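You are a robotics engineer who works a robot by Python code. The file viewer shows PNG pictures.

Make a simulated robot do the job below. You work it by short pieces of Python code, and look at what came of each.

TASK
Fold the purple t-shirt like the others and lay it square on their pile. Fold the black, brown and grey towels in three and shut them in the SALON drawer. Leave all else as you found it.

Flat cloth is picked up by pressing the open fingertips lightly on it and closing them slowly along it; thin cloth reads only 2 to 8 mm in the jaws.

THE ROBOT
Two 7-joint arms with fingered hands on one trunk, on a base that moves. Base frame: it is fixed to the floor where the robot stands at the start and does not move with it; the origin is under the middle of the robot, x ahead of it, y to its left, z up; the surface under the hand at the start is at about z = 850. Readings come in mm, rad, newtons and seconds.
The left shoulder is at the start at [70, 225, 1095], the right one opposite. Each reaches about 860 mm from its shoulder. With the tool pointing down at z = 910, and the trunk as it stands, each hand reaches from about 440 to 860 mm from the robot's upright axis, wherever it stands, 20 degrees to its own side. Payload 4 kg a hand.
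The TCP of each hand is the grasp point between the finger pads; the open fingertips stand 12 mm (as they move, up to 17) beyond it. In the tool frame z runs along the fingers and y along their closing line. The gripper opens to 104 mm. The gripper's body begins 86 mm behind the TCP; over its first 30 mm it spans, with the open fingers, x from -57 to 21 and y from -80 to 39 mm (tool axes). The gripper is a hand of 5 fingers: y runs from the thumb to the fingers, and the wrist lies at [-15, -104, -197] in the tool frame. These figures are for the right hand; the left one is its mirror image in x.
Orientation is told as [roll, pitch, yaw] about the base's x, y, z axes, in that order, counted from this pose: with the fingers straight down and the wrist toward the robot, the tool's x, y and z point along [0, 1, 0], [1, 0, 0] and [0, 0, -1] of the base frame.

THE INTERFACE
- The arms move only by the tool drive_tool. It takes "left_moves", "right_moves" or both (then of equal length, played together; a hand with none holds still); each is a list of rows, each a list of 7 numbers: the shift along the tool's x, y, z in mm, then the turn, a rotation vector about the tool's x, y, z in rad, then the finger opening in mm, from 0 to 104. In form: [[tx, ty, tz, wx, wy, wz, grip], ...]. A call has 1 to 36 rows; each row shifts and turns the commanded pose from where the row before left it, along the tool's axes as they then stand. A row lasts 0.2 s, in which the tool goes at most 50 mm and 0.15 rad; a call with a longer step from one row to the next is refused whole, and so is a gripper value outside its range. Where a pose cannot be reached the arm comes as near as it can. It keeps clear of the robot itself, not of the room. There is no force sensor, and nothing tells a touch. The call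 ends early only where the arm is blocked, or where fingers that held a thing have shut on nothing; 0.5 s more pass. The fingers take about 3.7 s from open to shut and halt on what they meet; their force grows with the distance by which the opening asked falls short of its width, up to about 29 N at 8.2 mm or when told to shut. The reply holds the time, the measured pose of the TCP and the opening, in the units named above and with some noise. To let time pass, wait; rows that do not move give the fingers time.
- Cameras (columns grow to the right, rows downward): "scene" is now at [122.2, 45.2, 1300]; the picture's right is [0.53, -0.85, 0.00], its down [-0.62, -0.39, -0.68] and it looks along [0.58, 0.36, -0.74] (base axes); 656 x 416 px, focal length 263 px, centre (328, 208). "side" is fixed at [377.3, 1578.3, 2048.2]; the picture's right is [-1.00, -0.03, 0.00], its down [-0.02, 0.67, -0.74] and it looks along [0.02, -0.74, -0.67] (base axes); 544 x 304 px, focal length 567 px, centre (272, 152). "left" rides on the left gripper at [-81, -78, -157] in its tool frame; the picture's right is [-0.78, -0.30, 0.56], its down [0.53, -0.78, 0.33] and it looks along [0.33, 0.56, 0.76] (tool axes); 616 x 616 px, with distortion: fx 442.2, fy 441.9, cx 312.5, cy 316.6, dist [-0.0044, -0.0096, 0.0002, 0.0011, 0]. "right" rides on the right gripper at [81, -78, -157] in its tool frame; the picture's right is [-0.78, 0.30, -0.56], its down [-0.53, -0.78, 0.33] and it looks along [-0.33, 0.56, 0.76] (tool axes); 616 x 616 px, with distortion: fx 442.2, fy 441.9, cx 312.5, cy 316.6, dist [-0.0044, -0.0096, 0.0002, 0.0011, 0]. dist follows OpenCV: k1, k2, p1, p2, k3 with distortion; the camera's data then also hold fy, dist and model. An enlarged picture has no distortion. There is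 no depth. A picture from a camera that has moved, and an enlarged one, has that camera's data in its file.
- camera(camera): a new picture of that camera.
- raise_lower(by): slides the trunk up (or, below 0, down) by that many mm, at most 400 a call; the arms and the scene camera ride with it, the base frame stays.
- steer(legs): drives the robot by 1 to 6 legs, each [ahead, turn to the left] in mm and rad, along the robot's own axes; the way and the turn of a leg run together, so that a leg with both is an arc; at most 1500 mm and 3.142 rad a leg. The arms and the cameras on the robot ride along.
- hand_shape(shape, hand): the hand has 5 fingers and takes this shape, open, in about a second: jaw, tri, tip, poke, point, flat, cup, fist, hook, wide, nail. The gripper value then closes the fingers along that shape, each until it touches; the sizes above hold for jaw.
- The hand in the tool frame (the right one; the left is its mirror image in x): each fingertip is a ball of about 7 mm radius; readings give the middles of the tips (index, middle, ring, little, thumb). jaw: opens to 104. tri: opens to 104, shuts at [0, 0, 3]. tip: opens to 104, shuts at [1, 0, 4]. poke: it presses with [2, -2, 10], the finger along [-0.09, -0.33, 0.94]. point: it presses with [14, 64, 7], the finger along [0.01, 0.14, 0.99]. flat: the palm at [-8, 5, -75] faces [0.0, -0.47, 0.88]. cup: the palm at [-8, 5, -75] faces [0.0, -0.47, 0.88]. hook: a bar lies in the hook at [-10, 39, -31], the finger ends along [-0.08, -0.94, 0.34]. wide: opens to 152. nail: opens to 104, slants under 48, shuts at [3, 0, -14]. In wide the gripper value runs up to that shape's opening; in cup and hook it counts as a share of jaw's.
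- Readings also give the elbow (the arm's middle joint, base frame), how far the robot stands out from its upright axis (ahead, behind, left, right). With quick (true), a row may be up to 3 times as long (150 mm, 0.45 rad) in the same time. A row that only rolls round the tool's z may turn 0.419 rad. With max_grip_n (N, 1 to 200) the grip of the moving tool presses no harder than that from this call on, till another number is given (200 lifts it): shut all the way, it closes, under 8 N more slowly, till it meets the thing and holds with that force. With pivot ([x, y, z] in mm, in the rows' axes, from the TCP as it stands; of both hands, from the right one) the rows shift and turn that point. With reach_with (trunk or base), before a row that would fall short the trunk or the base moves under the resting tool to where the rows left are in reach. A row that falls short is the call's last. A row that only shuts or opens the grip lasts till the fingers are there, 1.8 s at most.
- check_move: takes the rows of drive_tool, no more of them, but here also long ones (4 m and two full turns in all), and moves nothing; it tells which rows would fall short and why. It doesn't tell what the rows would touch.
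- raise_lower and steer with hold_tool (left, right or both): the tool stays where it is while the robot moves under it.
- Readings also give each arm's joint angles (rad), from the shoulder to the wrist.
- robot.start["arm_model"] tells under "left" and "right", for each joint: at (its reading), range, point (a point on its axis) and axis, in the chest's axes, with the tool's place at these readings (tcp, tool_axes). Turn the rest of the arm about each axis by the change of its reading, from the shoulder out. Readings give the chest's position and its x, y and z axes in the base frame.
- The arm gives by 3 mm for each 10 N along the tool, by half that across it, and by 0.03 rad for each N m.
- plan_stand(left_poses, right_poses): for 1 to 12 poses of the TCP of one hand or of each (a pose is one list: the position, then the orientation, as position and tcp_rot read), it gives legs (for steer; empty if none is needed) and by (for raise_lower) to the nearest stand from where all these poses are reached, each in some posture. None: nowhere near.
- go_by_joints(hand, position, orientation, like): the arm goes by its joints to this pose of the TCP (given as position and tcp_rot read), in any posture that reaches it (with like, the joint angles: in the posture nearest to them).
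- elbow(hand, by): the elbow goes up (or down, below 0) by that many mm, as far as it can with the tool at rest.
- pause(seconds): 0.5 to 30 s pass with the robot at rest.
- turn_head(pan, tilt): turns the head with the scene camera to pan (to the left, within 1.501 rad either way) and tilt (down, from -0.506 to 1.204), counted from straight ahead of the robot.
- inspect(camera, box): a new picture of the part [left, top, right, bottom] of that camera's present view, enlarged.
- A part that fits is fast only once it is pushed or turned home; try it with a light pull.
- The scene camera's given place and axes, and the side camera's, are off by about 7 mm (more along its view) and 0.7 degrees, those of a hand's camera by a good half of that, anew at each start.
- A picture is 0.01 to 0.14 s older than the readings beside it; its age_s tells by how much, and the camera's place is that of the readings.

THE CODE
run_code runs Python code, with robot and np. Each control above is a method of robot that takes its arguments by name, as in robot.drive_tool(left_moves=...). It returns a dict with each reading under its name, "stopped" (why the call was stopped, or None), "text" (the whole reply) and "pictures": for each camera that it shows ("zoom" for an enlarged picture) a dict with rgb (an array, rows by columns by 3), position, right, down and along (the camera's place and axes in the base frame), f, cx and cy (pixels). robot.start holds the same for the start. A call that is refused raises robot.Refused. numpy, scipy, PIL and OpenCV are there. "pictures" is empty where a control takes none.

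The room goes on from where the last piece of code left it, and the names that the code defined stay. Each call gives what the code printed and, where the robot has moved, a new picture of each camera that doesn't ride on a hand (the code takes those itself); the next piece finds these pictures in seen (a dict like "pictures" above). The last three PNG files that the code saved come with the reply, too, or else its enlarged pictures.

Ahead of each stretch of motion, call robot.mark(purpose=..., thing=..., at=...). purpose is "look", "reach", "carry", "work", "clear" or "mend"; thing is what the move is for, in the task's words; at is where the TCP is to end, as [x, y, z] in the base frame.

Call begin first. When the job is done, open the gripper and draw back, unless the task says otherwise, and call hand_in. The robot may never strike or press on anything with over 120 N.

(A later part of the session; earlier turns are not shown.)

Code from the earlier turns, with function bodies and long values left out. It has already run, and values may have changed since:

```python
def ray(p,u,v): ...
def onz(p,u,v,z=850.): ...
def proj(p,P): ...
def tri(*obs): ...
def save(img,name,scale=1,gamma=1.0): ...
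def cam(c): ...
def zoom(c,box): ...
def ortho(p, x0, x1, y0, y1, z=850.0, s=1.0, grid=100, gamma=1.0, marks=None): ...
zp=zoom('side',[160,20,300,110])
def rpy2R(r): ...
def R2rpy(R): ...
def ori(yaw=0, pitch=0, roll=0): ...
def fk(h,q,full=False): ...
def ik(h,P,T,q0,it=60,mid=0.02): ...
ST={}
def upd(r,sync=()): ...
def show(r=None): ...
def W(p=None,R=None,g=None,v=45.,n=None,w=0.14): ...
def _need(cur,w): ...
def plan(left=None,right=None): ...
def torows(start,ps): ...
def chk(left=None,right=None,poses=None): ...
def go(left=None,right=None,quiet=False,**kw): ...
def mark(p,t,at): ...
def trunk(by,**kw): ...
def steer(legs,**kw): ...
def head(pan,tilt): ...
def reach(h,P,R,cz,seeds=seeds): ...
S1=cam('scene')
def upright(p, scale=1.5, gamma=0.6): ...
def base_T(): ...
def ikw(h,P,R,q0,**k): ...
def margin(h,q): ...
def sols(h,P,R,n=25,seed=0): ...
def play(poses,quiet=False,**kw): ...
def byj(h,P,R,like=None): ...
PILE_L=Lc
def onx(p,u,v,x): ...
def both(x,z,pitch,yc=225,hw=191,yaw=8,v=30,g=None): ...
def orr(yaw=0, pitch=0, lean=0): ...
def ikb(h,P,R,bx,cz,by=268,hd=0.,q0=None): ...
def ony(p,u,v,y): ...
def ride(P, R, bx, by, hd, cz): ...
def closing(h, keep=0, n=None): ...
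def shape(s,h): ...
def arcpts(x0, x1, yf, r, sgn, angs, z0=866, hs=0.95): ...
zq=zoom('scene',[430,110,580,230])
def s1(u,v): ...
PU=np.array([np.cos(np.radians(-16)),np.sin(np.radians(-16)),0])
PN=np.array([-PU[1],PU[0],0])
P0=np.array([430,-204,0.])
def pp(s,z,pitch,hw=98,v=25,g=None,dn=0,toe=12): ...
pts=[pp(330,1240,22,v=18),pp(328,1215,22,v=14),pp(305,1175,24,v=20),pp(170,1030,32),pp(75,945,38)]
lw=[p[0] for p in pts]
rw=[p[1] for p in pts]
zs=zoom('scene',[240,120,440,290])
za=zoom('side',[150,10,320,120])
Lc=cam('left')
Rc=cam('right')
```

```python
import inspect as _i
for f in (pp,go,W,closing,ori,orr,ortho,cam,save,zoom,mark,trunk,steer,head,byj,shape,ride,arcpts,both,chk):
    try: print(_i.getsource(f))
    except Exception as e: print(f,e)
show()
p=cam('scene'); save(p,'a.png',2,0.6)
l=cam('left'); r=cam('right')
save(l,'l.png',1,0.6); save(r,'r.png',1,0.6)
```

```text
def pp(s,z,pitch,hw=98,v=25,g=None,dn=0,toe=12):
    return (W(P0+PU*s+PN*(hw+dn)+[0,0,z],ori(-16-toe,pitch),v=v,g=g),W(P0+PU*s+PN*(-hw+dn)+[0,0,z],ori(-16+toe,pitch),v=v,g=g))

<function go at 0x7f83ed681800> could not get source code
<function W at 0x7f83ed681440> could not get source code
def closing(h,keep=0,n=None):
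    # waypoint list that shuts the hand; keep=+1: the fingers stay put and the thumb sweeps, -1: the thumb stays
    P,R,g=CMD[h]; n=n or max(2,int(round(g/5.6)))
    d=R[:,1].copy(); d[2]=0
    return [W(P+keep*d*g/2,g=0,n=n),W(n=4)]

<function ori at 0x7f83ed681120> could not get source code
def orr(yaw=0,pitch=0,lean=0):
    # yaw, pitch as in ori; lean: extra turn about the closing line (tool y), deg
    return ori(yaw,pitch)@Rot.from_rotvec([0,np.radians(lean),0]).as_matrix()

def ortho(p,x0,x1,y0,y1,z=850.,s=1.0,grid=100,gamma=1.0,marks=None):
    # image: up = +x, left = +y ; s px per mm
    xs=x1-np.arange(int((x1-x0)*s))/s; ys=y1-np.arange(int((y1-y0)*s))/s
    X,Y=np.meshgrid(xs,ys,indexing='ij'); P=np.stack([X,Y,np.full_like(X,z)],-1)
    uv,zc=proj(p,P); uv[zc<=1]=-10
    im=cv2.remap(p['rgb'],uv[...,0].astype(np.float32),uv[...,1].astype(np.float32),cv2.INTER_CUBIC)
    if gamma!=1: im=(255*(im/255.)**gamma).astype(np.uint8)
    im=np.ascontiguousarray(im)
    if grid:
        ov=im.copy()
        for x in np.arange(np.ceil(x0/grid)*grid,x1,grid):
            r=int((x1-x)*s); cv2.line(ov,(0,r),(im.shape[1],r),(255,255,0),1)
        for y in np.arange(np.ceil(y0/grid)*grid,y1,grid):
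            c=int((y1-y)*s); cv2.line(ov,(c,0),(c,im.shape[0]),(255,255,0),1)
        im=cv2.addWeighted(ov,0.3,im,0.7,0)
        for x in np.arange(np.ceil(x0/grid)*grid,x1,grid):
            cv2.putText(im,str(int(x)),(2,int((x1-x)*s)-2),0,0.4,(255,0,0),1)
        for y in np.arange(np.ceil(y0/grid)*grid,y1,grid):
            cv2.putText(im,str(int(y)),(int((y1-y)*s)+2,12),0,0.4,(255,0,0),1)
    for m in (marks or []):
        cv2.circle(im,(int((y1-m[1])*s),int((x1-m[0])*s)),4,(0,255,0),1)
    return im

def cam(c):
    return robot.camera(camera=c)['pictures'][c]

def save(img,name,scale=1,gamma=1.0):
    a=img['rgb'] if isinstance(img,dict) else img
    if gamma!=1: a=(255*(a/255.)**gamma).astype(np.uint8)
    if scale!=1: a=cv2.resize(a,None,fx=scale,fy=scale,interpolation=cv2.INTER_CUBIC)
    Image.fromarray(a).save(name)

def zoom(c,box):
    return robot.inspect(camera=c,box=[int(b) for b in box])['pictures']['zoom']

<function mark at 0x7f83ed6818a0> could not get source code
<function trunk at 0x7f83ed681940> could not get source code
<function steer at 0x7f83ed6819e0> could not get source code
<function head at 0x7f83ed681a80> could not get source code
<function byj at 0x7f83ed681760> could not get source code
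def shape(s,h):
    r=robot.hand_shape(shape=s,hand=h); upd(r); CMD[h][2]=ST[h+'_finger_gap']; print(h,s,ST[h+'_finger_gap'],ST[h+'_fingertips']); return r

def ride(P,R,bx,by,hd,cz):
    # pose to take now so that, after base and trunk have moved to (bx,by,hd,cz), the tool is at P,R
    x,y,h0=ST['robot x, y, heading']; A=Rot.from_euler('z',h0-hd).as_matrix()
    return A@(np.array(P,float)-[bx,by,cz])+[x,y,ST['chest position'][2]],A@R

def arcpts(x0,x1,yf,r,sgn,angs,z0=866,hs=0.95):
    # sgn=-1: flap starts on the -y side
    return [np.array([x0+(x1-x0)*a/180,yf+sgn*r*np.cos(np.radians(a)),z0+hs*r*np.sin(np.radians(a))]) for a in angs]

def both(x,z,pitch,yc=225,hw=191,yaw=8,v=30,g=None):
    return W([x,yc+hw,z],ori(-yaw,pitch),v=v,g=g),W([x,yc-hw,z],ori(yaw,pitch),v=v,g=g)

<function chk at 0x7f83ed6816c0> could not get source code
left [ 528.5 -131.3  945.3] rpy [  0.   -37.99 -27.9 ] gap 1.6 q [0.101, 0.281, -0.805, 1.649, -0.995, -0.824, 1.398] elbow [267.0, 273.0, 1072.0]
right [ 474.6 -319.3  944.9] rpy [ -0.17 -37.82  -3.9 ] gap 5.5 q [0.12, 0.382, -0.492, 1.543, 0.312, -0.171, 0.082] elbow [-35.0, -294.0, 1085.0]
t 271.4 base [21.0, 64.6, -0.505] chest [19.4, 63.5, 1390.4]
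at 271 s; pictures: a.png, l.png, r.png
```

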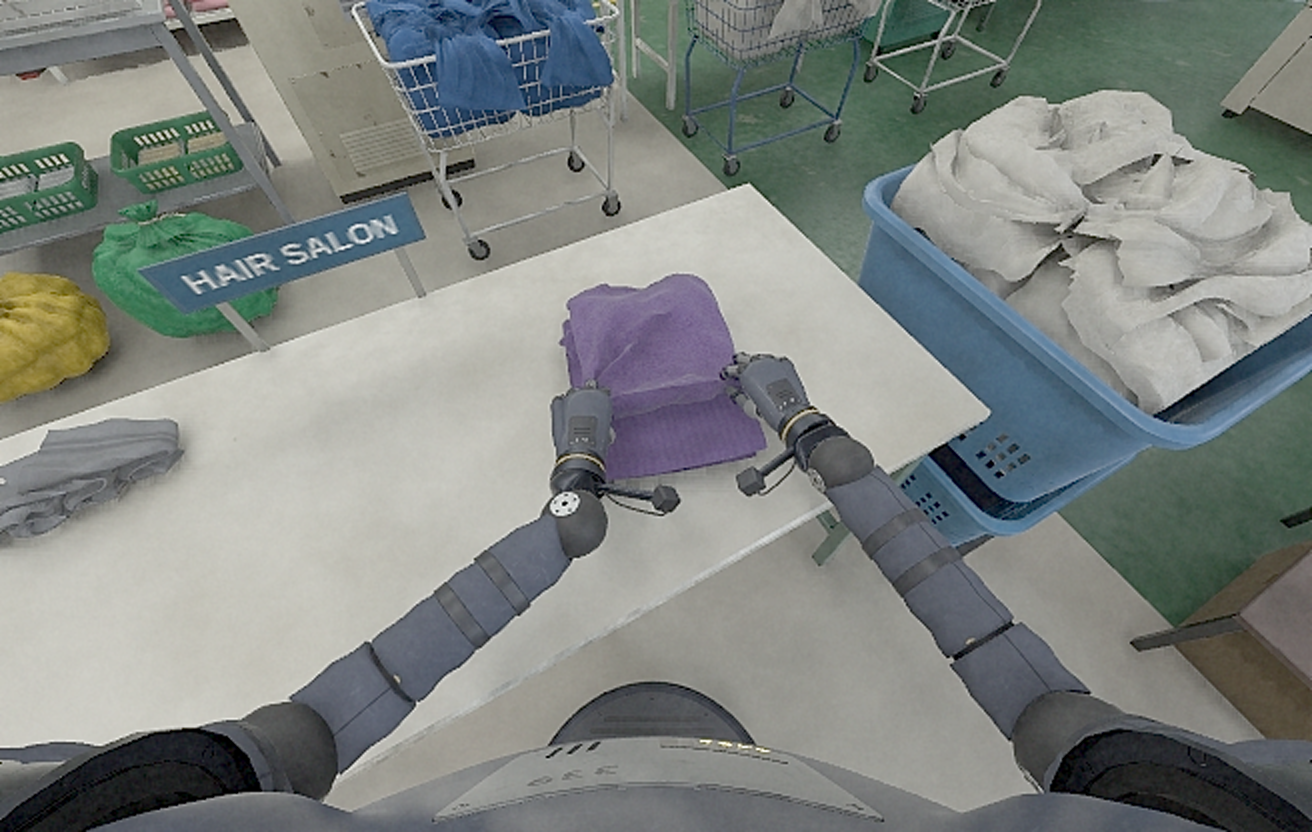

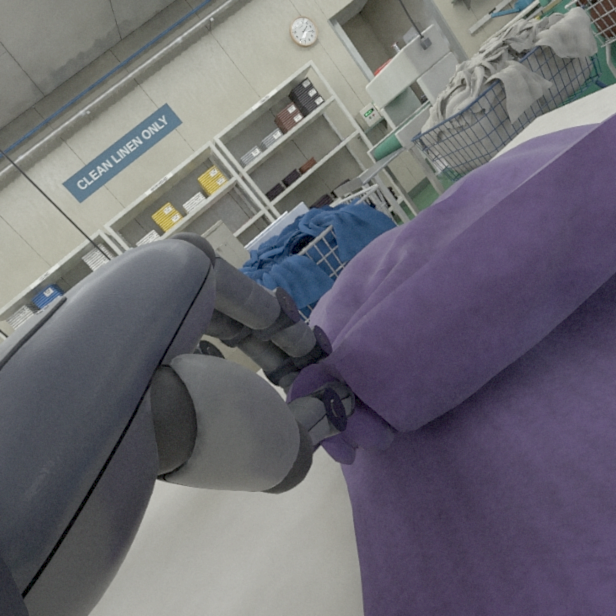

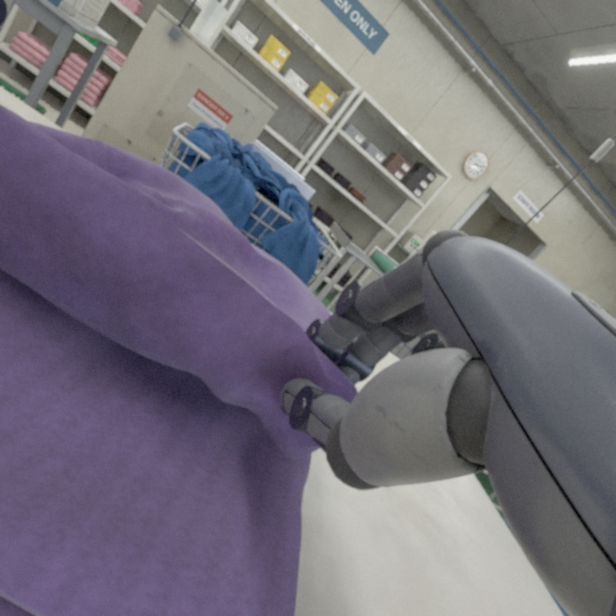

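```python
z=zoom('scene',[250,115,410,250]); save(z,'a.png',1,0.6)
s=cam('side')
uv,_=proj(s,np.array([[600,-250,890.]])); print(uv)
u,v=uv[0]
z2=zoom('side',[u-70,v-45,u+70,v+45]); save(z2,'b.png',1,0.6)
save(ortho(z,330,900,-500,-20,z=900,s=1.6,grid=50,gamma=0.6,marks=[(470,-82),(392,-328),(767,-163),(696,-420),(789,-234),(751,-380)]),'c.png')
```

```text
[[225.95  56.44]]
at 271 s; pictures: a.png, b.png, c.png
```

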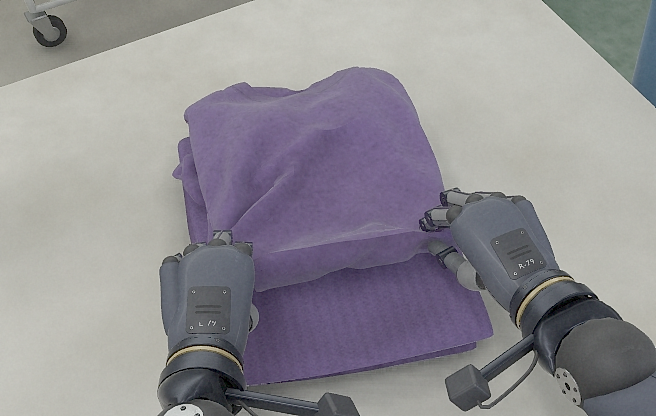

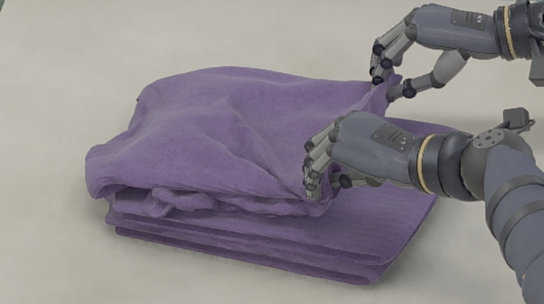

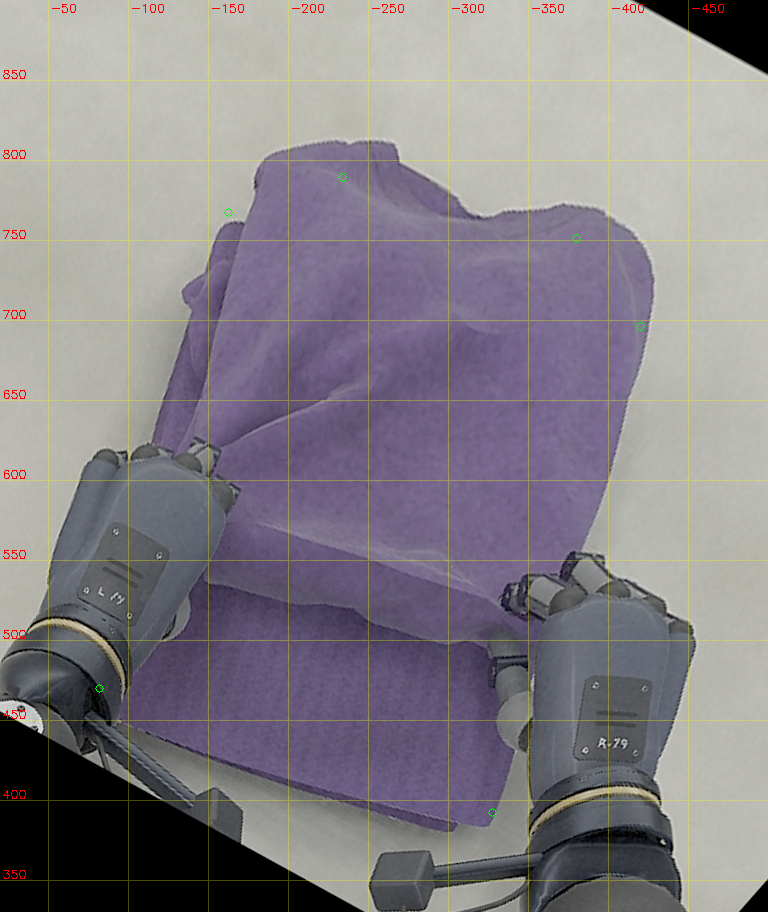

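```python
a=pp(45,928,40,dn=2,v=20); b=pp(22,912,42,dn=3,v=15)
mark('carry','purple t-shirt',list(b[1]['p']) if isinstance(b[1],dict) and 'p' in b[1] else [424,-305,912])
go([a[0],b[0]],[a[1],b[1]])
z=zoom('scene',[250,125,410,260]); save(z,'a.png',1,0.6)
z2=zoom('side',[u-70,v-45,u+70,v+45]); save(z2,'b.png',1.5,0.6)
save(ortho(z,330,900,-500,-20,z=905,s=1.6,grid=50,gamma=0.6,marks=[(470,-82),(392,-328),(767,-163),(696,-420),(789,-234),(751,-380)]),'c.png')
```

```text
left [ 478.9 -113.9  912.4] rpy [  0.   -42.   -28.02] gap 1.6 q [-0.023, 0.274, -0.855, 1.599, -1.321, -0.841, 1.662] elbow [230.0, 290.0, 1069.0]
right [ 424.9 -302.1  912.2] rpy [ -0.11 -42.    -4.13] gap 5.5 q [-0.045, 0.393, -0.464, 1.539, 0.278, 0.051, 0.058] elbow [-81.0, -273.0, 1082.0]
t 272.8 base [21.0, 64.6, -0.505] chest [20.0, 63.3, 1390.5]
at 273 s; pictures: scene, side, a.png, b.png, c.png
```

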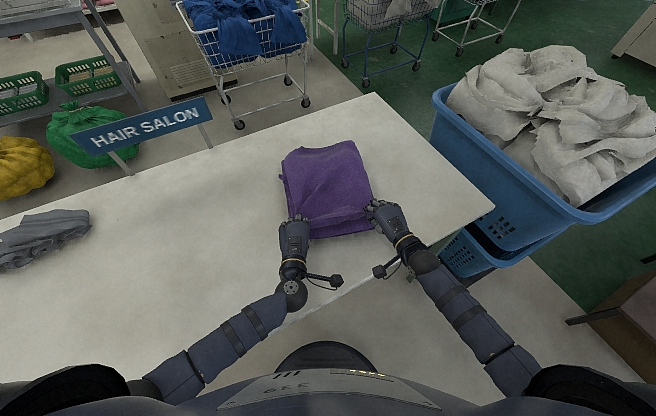

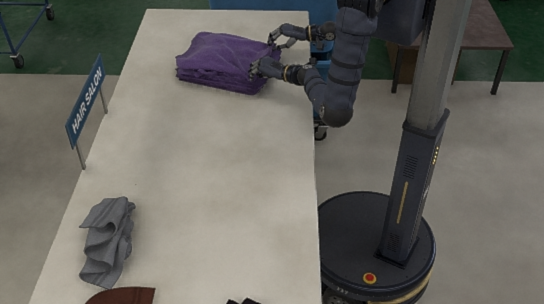

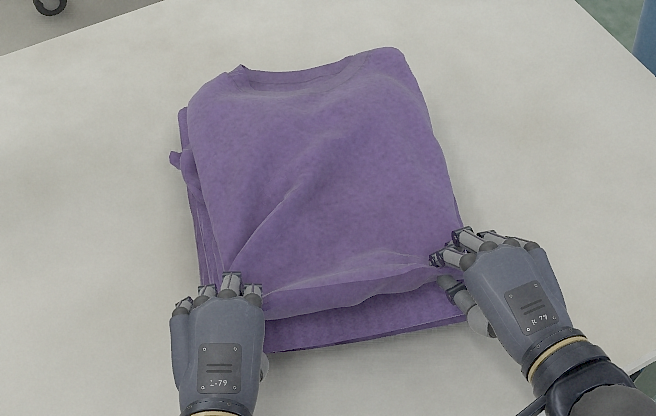

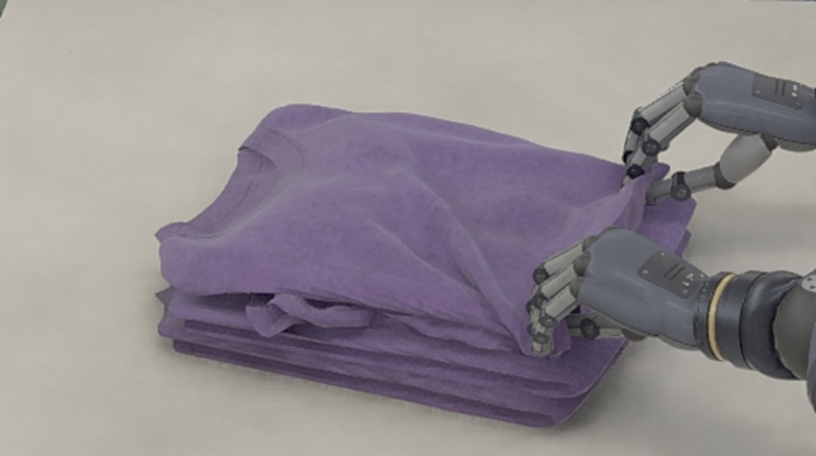

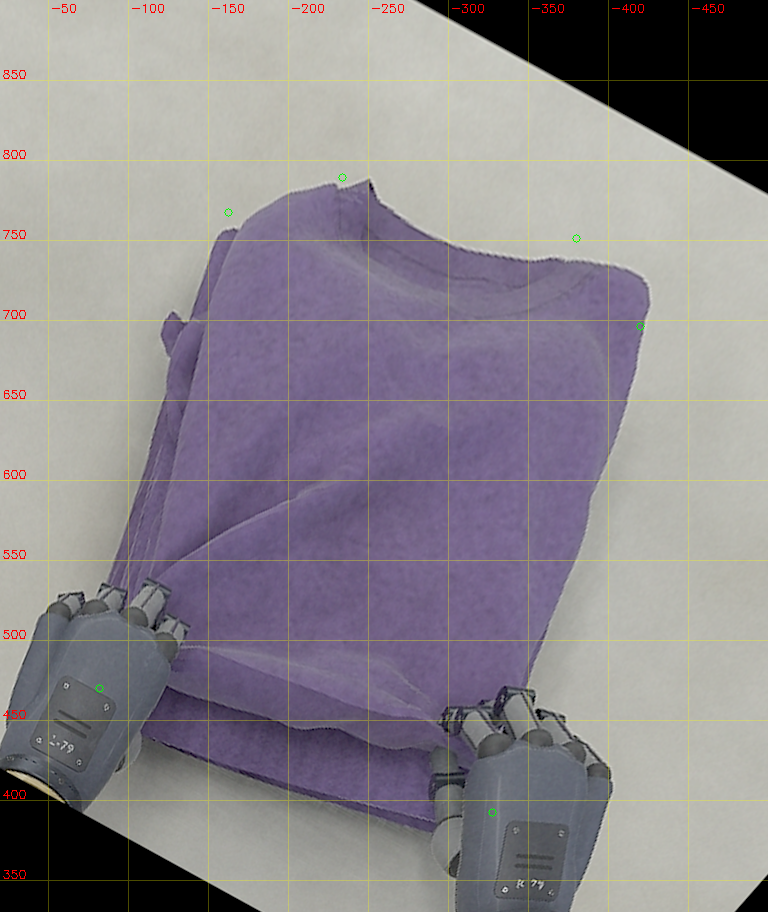

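```python
a=pp(11,905,44,dn=3,v=12)
mark('carry','purple t-shirt',[414,-299,905])
go([a[0]],[a[1]])
mark('clear','purple t-shirt',[360,-300,960])
b=pp(9,905,44,dn=3,v=12,g=30)
b[0]['n']=5; b[1]['n']=5
print(b[0])
```

```text
left [ 468.6 -110.1  906.3] rpy [ -0.11 -44.29 -28.02] gap 1.6 q [-0.037, 0.276, -0.881, 1.564, -1.428, -0.867, 1.763] elbow [226.0, 293.0, 1069.0]
right [ 414.8 -298.7  905.5] rpy [ -0.11 -44.12  -4.13] gap 5.5 q [-0.073, 0.391, -0.464, 1.515, 0.271, 0.136, 0.052] elbow [-88.0, -268.0, 1082.0]
t 273.8 base [21.0, 64.6, -0.505] chest [19.7, 63.5, 1390.5]
{'p': array([ 466.49, -109.39,  905.  ]), 'R': array([[ 0.47,  0.64,  0.61],
       [ 0.88, -0.34, -0.33],
       [ 0.  ,  0.69, -0.72]]), 'g': 30, 'v': 12, 'n': 5, 'w': 0.14}
at 274 s; pictures: scene, side
```

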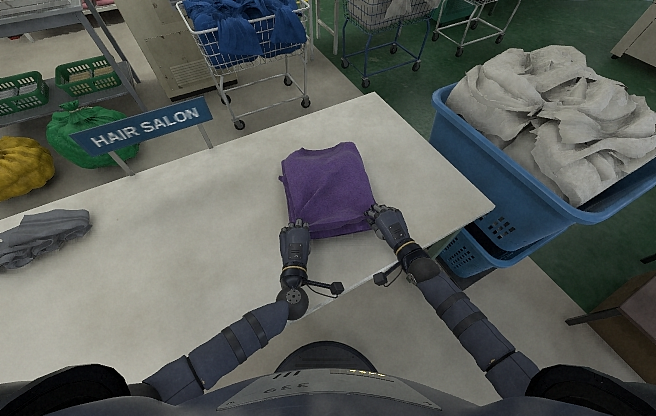

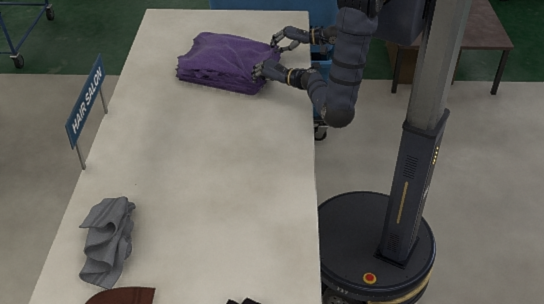

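```python
b=pp(9,909,44,dn=3,v=12,g=32); b[0]['n']=6; b[1]['n']=6
c=pp(-12,932,44,hw=106,dn=3,v=15,g=36)
d=pp(-50,975,40,hw=135,dn=3,v=35,g=40)
print(chk([b[0],c[0],d[0]],[b[1],c[1],d[1]]))
go([b[0],c[0],d[0]],[b[1],c[1],d[1]])
z=zoom('scene',[250,125,410,260]); save(z,'a.png',1.5,0.6)
z2=zoom('side',[u-70,v-45,u+70,v+45]); save(z2,'b.png',1.5,0.6)
save(ortho(z,330,900,-500,-20,z=905,s=1.6,grid=50,gamma=0.6,marks=[(470,-82),(392,-328),(767,-163),(696,-420),(789,-234),(751,-380)]),'c.png')
```

```text
check 11 rows: every row is in reach
left fingertips at the last pose, as now bent (base frame): [[432.0, -70.0, 980.0], [436.0, -55.0, 978.0], [435.0, -35.0, 975.0], [436.0, -18.0, 986.0], [418.0, -62.0, 974.0]]
right fingertips at the last pose, as now bent (base frame): [[362.0, -312.0, 980.0], [357.0, -329.0, 979.0], [348.0, -346.0, 977.0], [340.0, -360.0, 988.0], [345.0, -311.0, 974.0]]
{'stopped': None, 'text': 'every row is in reach\nleft fingertips at the last pose, as now bent (base frame): [[432.0, -70.0, 980.0], [436.0, -55.0, 978.0], [435.0, -35.0, 975.0], [436.0, -18.0, 986.0], [418.0, -62.0, 974.0]]\nright fingertips at the last pose, as now bent (base frame): [[362.0, -312.0, 980.0], [357.0, -329.0, 979.0], [348.0, -346.0, 977.0], [340.0, -360.0, 988.0], [345.0, -311.0, 974.0]]', 'every row is in reach': '', 'left fingertips at the last pose, as now bent (base frame)': [[432.0, -70.0, 980.0], [436.0, -55.0, 978.0], [435.0, -35.0, 975.0], [436.0, -18.0, 986.0], [418.0, -62.0, 974.0]], 'right fingertips at the last pose, as now bent (base frame)': [[362.0, -312.0, 980.0], [357.0, -329.0, 979.0], [348.0, -346.0, 977.0], [340.0, -360.0, 988.0], [345.0, -311.0, 974.0]], 'pictures': {}}
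left [419.5 -57.7 974.6] rpy [ -0.11 -39.88 -28.02] gap 39.1 q [-0.225, 0.417, -0.859, 2.007, -1.216, -0.949, 1.436] elbow [198.0, 359.0, 1087.0]
right [ 344.7 -317.7  974.9] rpy [ -0.29 -40.11  -4.01] gap 39.8 q [-0.297, 0.572, -0.3, 1.925, 0.323, -0.099, 0.099] elbow [-167.0, -289.0, 1116.0]
t 278.8 base [21.0, 64.6, -0.505] chest [19.8, 63.4, 1389.9]
at 279 s; pictures: scene, side, a.png, b.png, c.png
```

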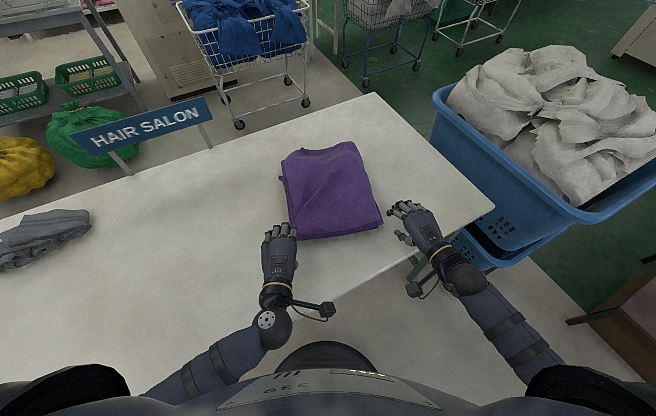

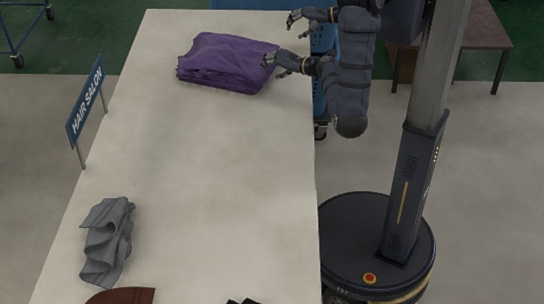

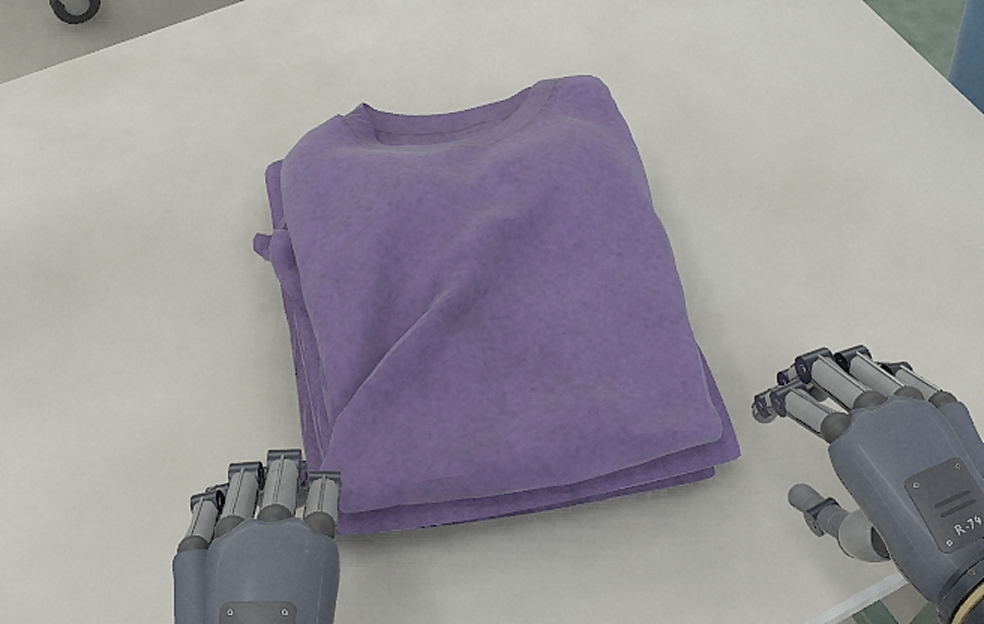

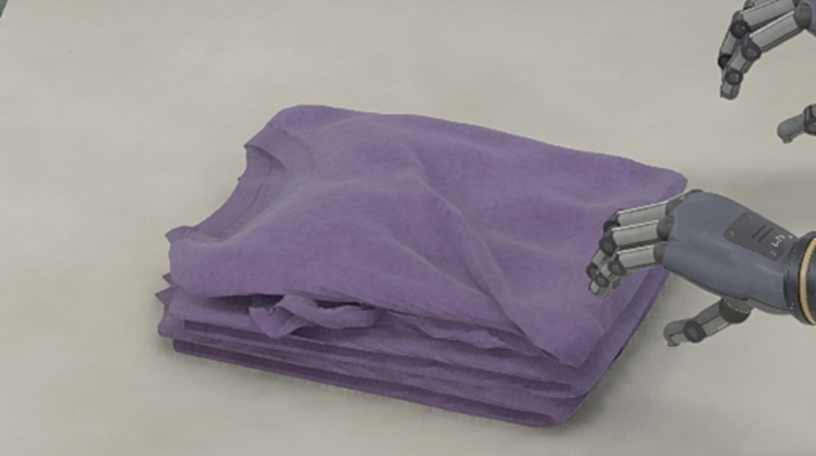

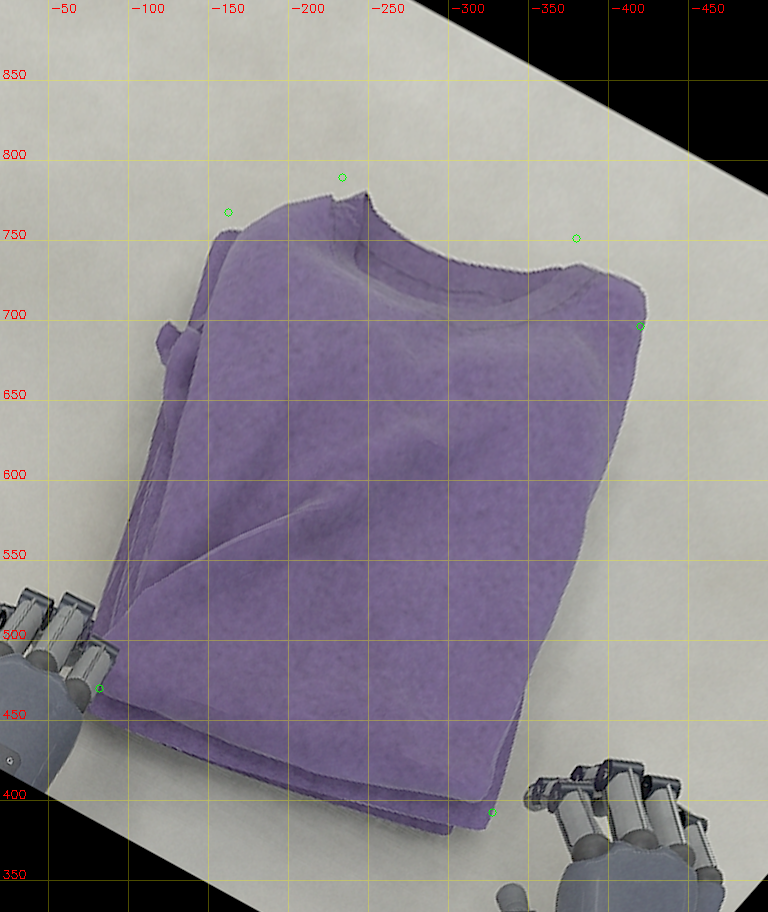

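```python
z2=zoom('side',[u-55,v-28,u+45,v+42]); save(z2,'b.png',2,0.55)
l=cam('left'); r=cam('right')
save(l,'l.png',1.3,0.6); save(r,'r.png',1.3,0.6)
```

```text
at 279 s; pictures: b.png, l.png, r.png
```

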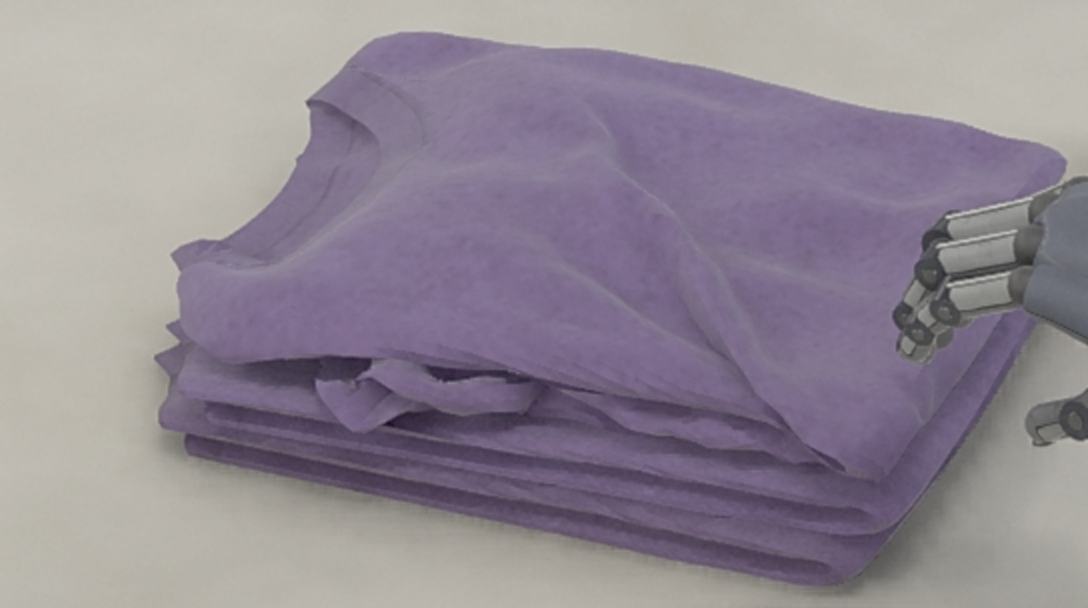

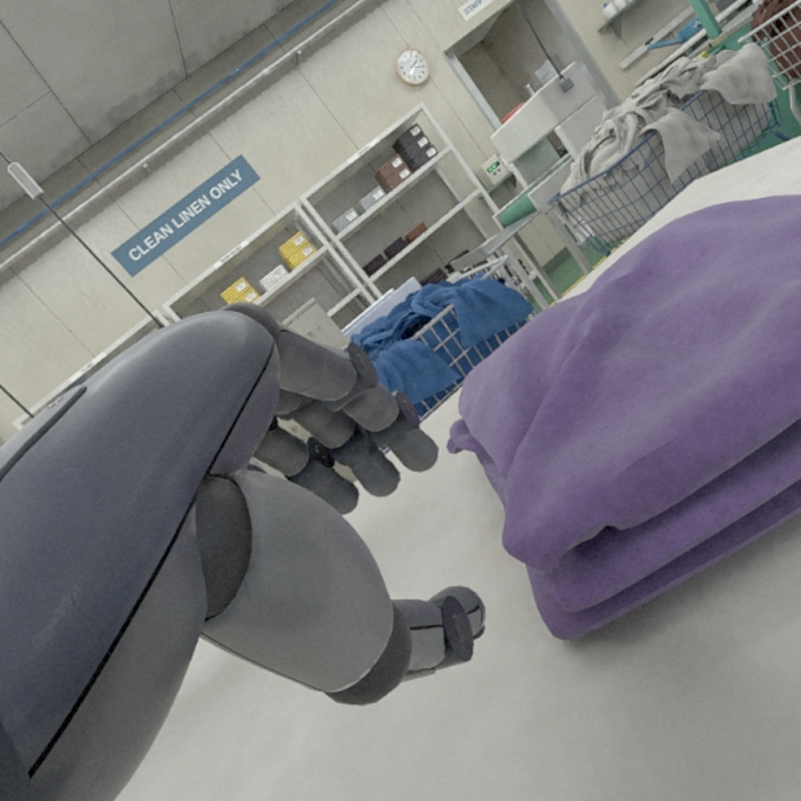

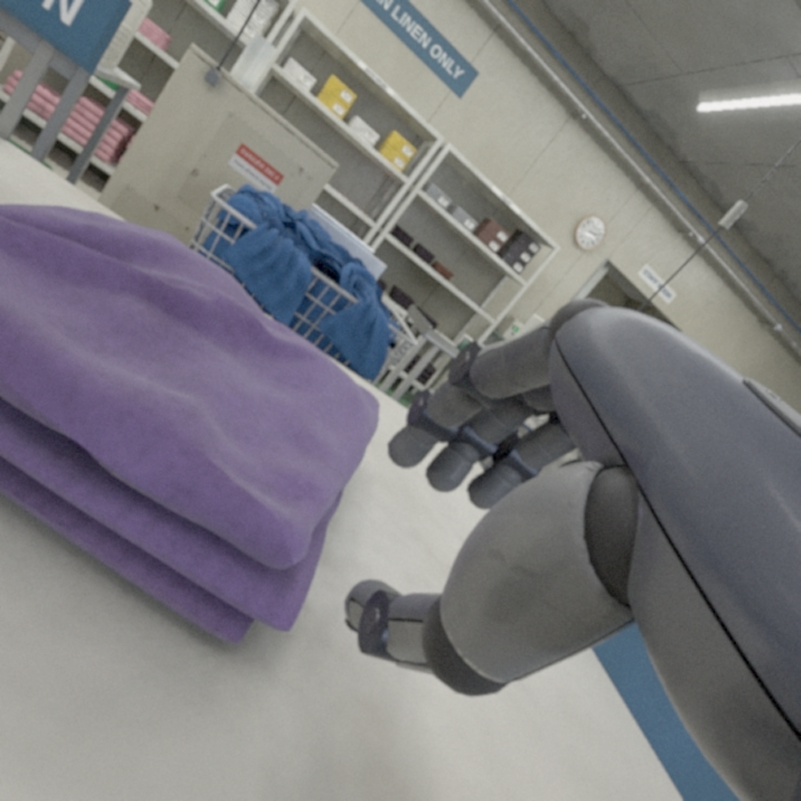

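```python
z=zoom('scene',[262,140,372,210]); save(z,'a.png',2,0.55)
zl=zoom('left',[320,220,500,400]); save(zl,'l.png',1.5,0.55)
zr=zoom('right',[0,130,320,450]); save(zr,'r.png',1.5,0.55)
ZS=z2
```

```text
at 279 s; pictures: a.png, l.png, r.png
```

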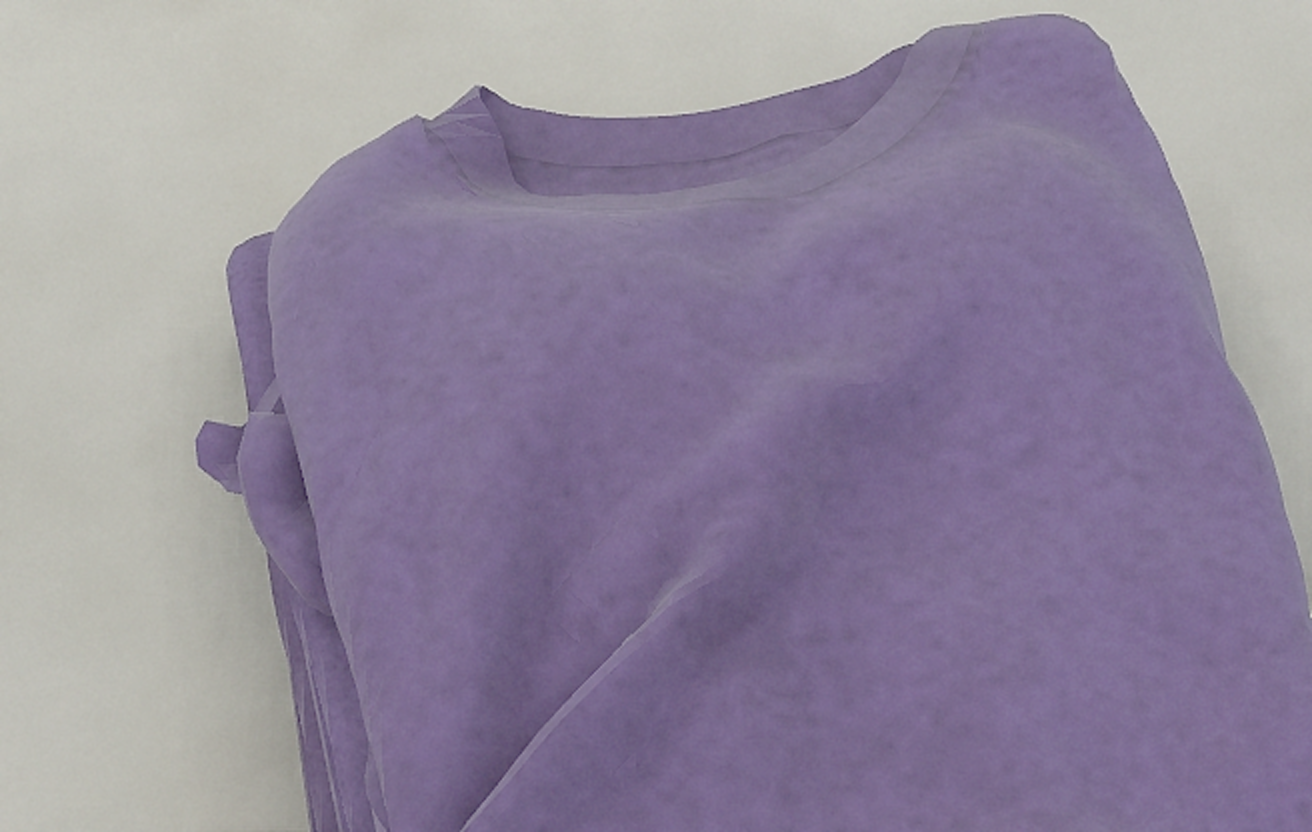

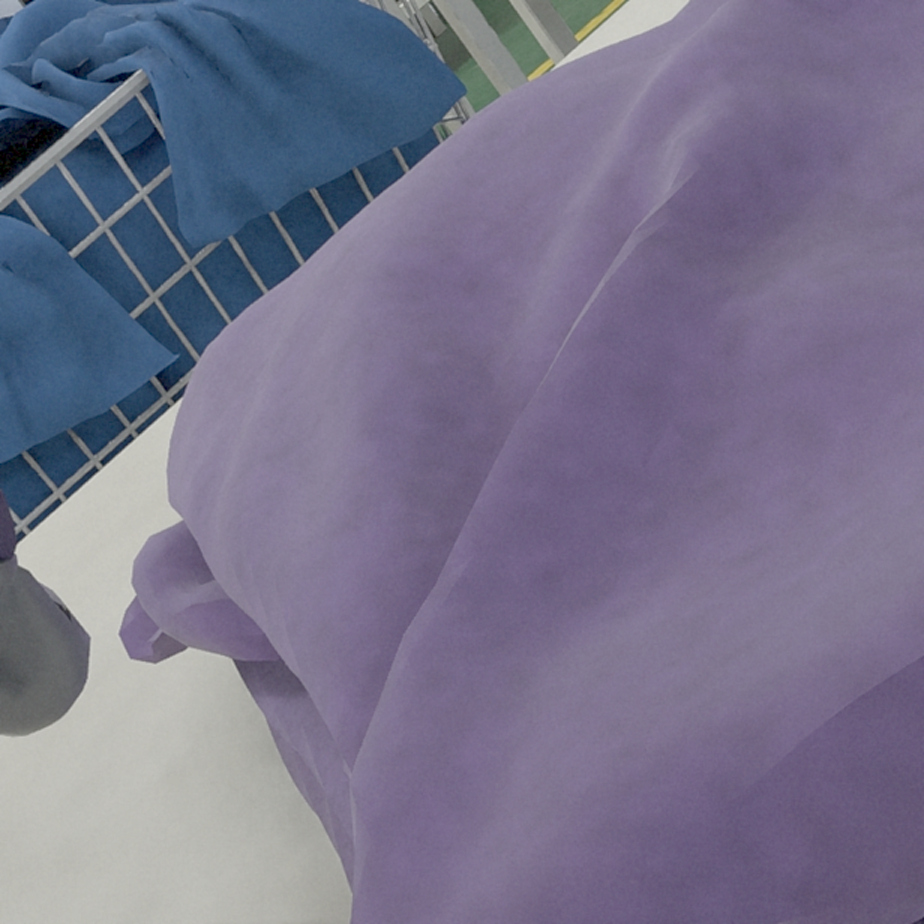

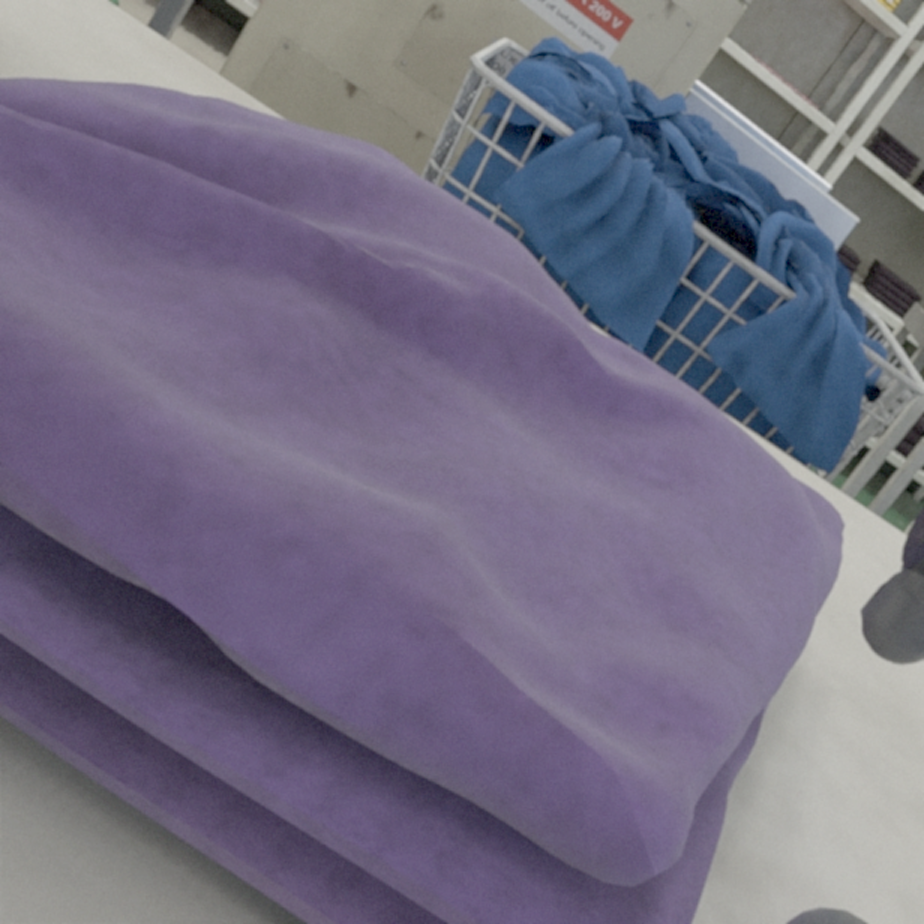

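```python
print('crease tip',tri((z,700/2,573/2),(zl,690/1.5,178/1.5),(ZS,600/2,122/2)))
print('corner',tri((z,200/2,455/2),(zl,122/1.5,635/1.5),(ZS,352/2,428/2)))
print('roll',tri((z,248/2,413/2),(zl,140/1.5,548/1.5),(ZS,370/2,372/2)))
print('collar L',tri((z,480/2,87/2),(ZS,175/2,252/2)))
print('collar R',tri((z,915/2,43/2),(ZS,308/2,102/2)))
print('collar front',tri((z,640/2,195/2),(ZS,335/2,210/2)))
# silhouette height from the left camera along the line s=230
for (uu,vv) in [(170,480),(200,360),(300,270),(400,180),(500,95),(600,48)]:
    o,d=ray(zl,uu/1.5,vv/1.5)
    out=[]
    for s_ in (180,220,260):
        t=(s_-(o-P0)@PU)/(d@PU); P=o+t*d; out.append((round((P-P0)@PN),round(P[2])))
    print(uu,vv,out)
```

```text
crease tip (array([ 579.38, -226.59,  937.63]), [18.8, 12.3, 28.0])
corner (array([ 694.29, -121.59,  889.72]), [5.0, 4.6, 8.0])
roll (array([ 687.22, -136.02,  905.88]), [5.8, 2.7, 6.6])
collar L (array([ 787.25, -251.65,  888.41]), [5.7, 5.7])
collar R (array([ 745.19, -381.6 ,  884.76]), [3.7, 3.7])
collar front (array([ 718.22, -271.56,  896.81]), [4.1, 4.1])
170 480 [(117, 929), (119, 917), (122, 906)]
200 360 [(99, 944), (100, 933), (101, 923)]
300 270 [(75, 946), (73, 936), (72, 926)]
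400 180 [(51, 948), (47, 938), (43, 928)]
500 95 [(28, 949), (22, 939), (16, 930)]
600 48 [(10, 945), (2, 935), (-7, 925)]
at 279 s; pictures: none, as the robot has not moved
```

```python
def PS(s,n,z): return P0+PU*s+PN*n+[0,0,z]
R1=ori(-20,20)
ws=[W(PS(120,165,975),ori(-24,30),g=46,v=45),W(PS(228,142,945),R1,g=46,v=35)]
r=chk(ws+[W(PS(231,141,896),R1),W(PS(305,135,900),R1)],None)
```

```text
check 12 rows: every row is in reach
left fingertips at the last pose, as now bent (base frame): [[783.0, -173.0, 905.0], [789.0, -157.0, 905.0], [794.0, -141.0, 908.0], [797.0, -127.0, 921.0], [737.0, -150.0, 887.0]]
at 279 s; pictures: scene, side
```

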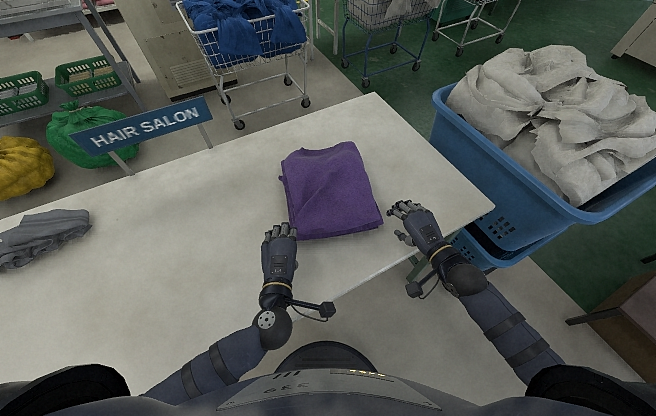

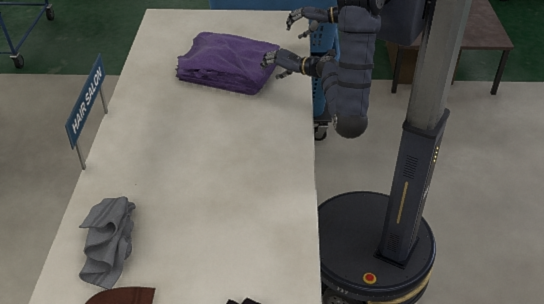

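```python
mark('mend','purple t-shirt',PS(228,142,945))
go(ws,None)
z=zoom('scene',[255,135,375,215]); save(z,'a.png',1.5,0.55)
z2=zoom('side',[u-55,v-28,u+45,v+42]); save(z2,'b.png',1.6,0.55)
l=cam('left'); save(l,'l.png',1.5,0.6)
print(ST['left_fingertips'])
```

```text
left [ 688.4 -130.6  944.1] rpy [  0.   -20.   -19.88] gap 45.0 q [0.524, 0.251, -0.702, 1.264, -0.286, -0.862, 1.018] elbow [376.0, 204.0, 1118.0]
right [ 343.9 -317.8  974.8] rpy [ -0.29 -40.11  -4.01] gap 39.8 q [-0.297, 0.574, -0.3, 1.925, 0.323, -0.098, 0.101] elbow [-168.0, -289.0, 1116.0]
t 281.4 base [21.0, 64.6, -0.505] chest [19.2, 63.4, 1389.8]
[[-6.4, 30.6, 4.3], [11.3, 30.2, 4.7], [28.0, 29.7, 0.8], [42.0, 31.2, -12.4], [0.3, -31.0, 2.6]]
at 281 s; pictures: scene, side, a.png, b.png, l.png
```

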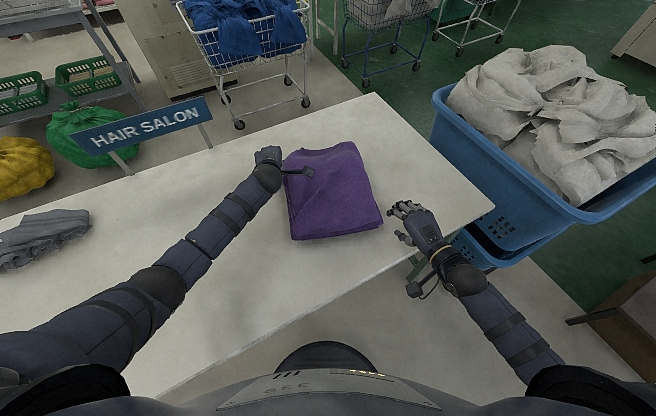

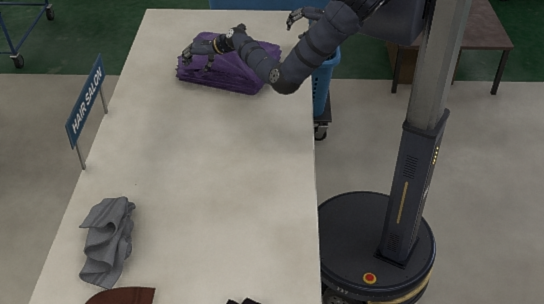

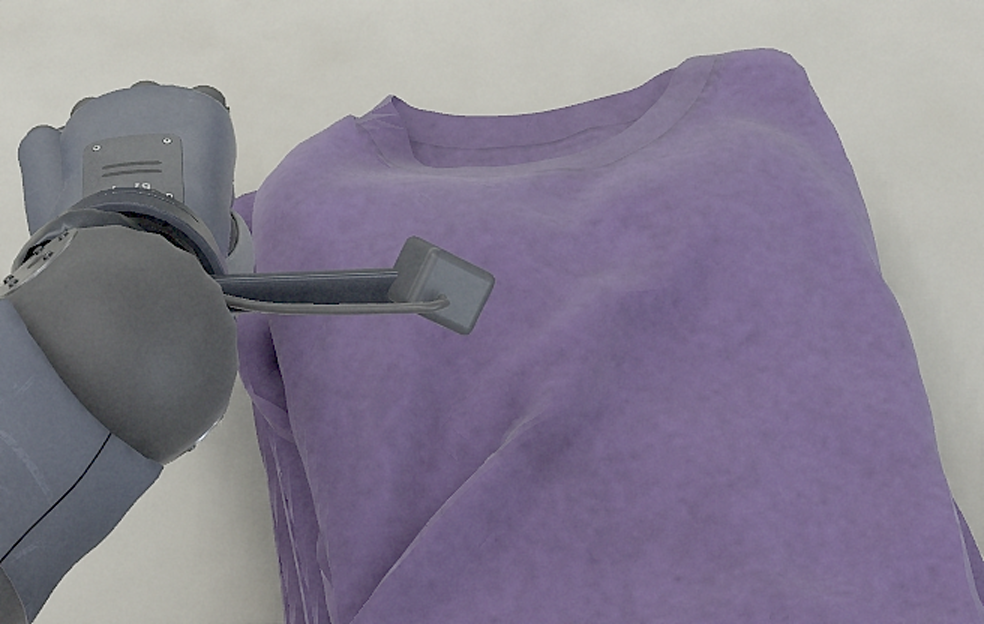

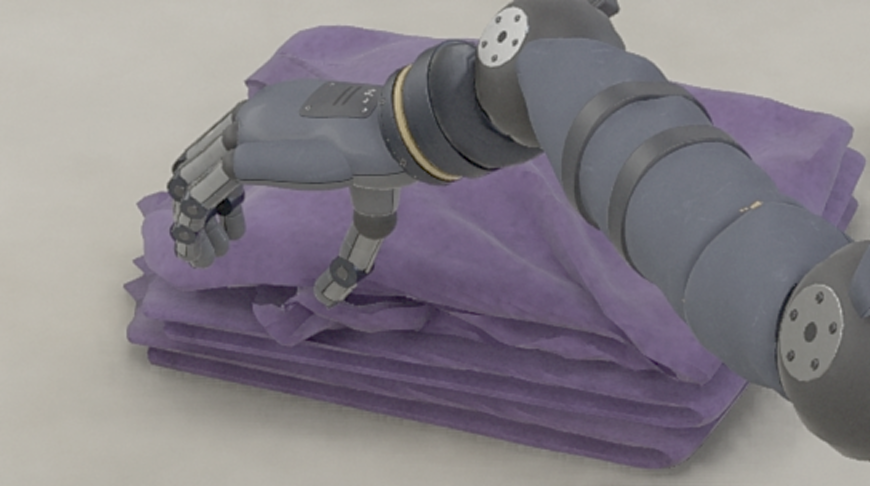

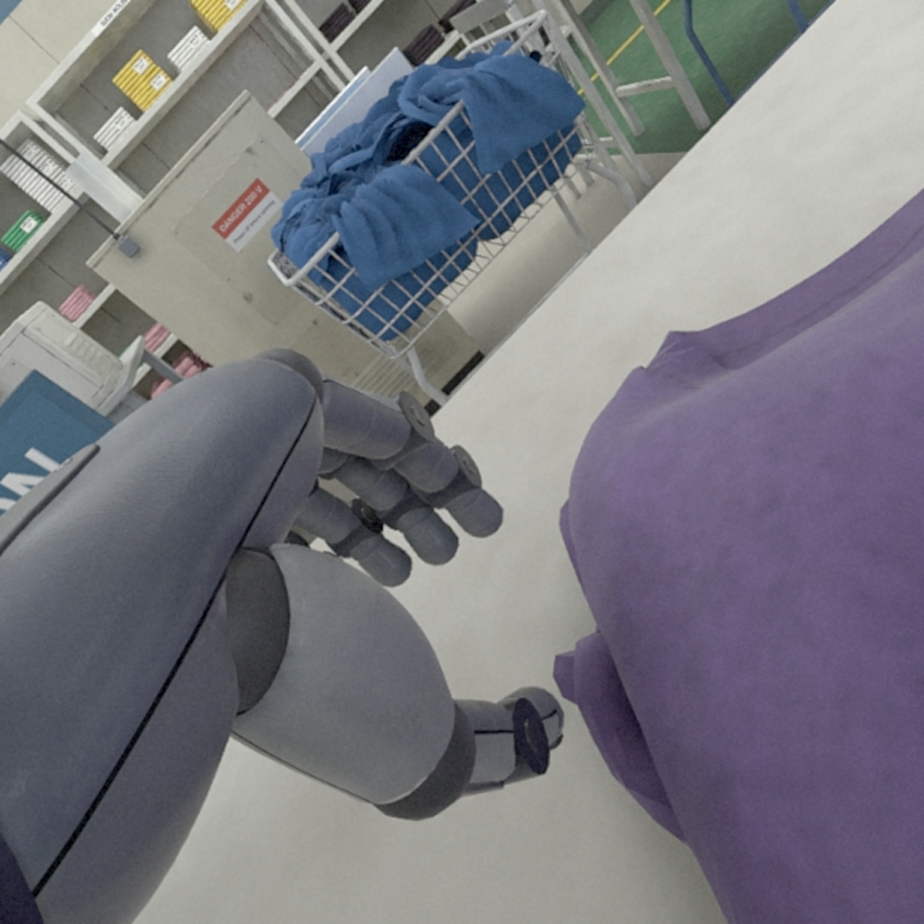

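```python
def sn(P): return np.round([(P-P0)@PU,(P-P0)@PN,P[2]],1)
for a_,b_ in [((120,637),(556,672)),((133,575),(574,665)),((180,522),(596,633))]:
    P,e=tri((zl,a_[0]/1.5,a_[1]/1.5),(l,b_[0]/1.5,b_[1]/1.5)); print(sn(P),e)
print('pile edge',sn(onz(l,560/1.5,520/1.5,880)))
zl2=zoom('left',[330,380,500,580]); save(zl2,'l.png',1.5,0.55)
```

```text
[232.5 148.4 892.1] [1.0, 1.0]
[221.2 136.5 904.8] [1.3, 1.3]
[224.5 123.6 907.5] [0.2, 0.2]
pile edge [308.3 130.3 880. ]
at 281 s; pictures: l.png
```

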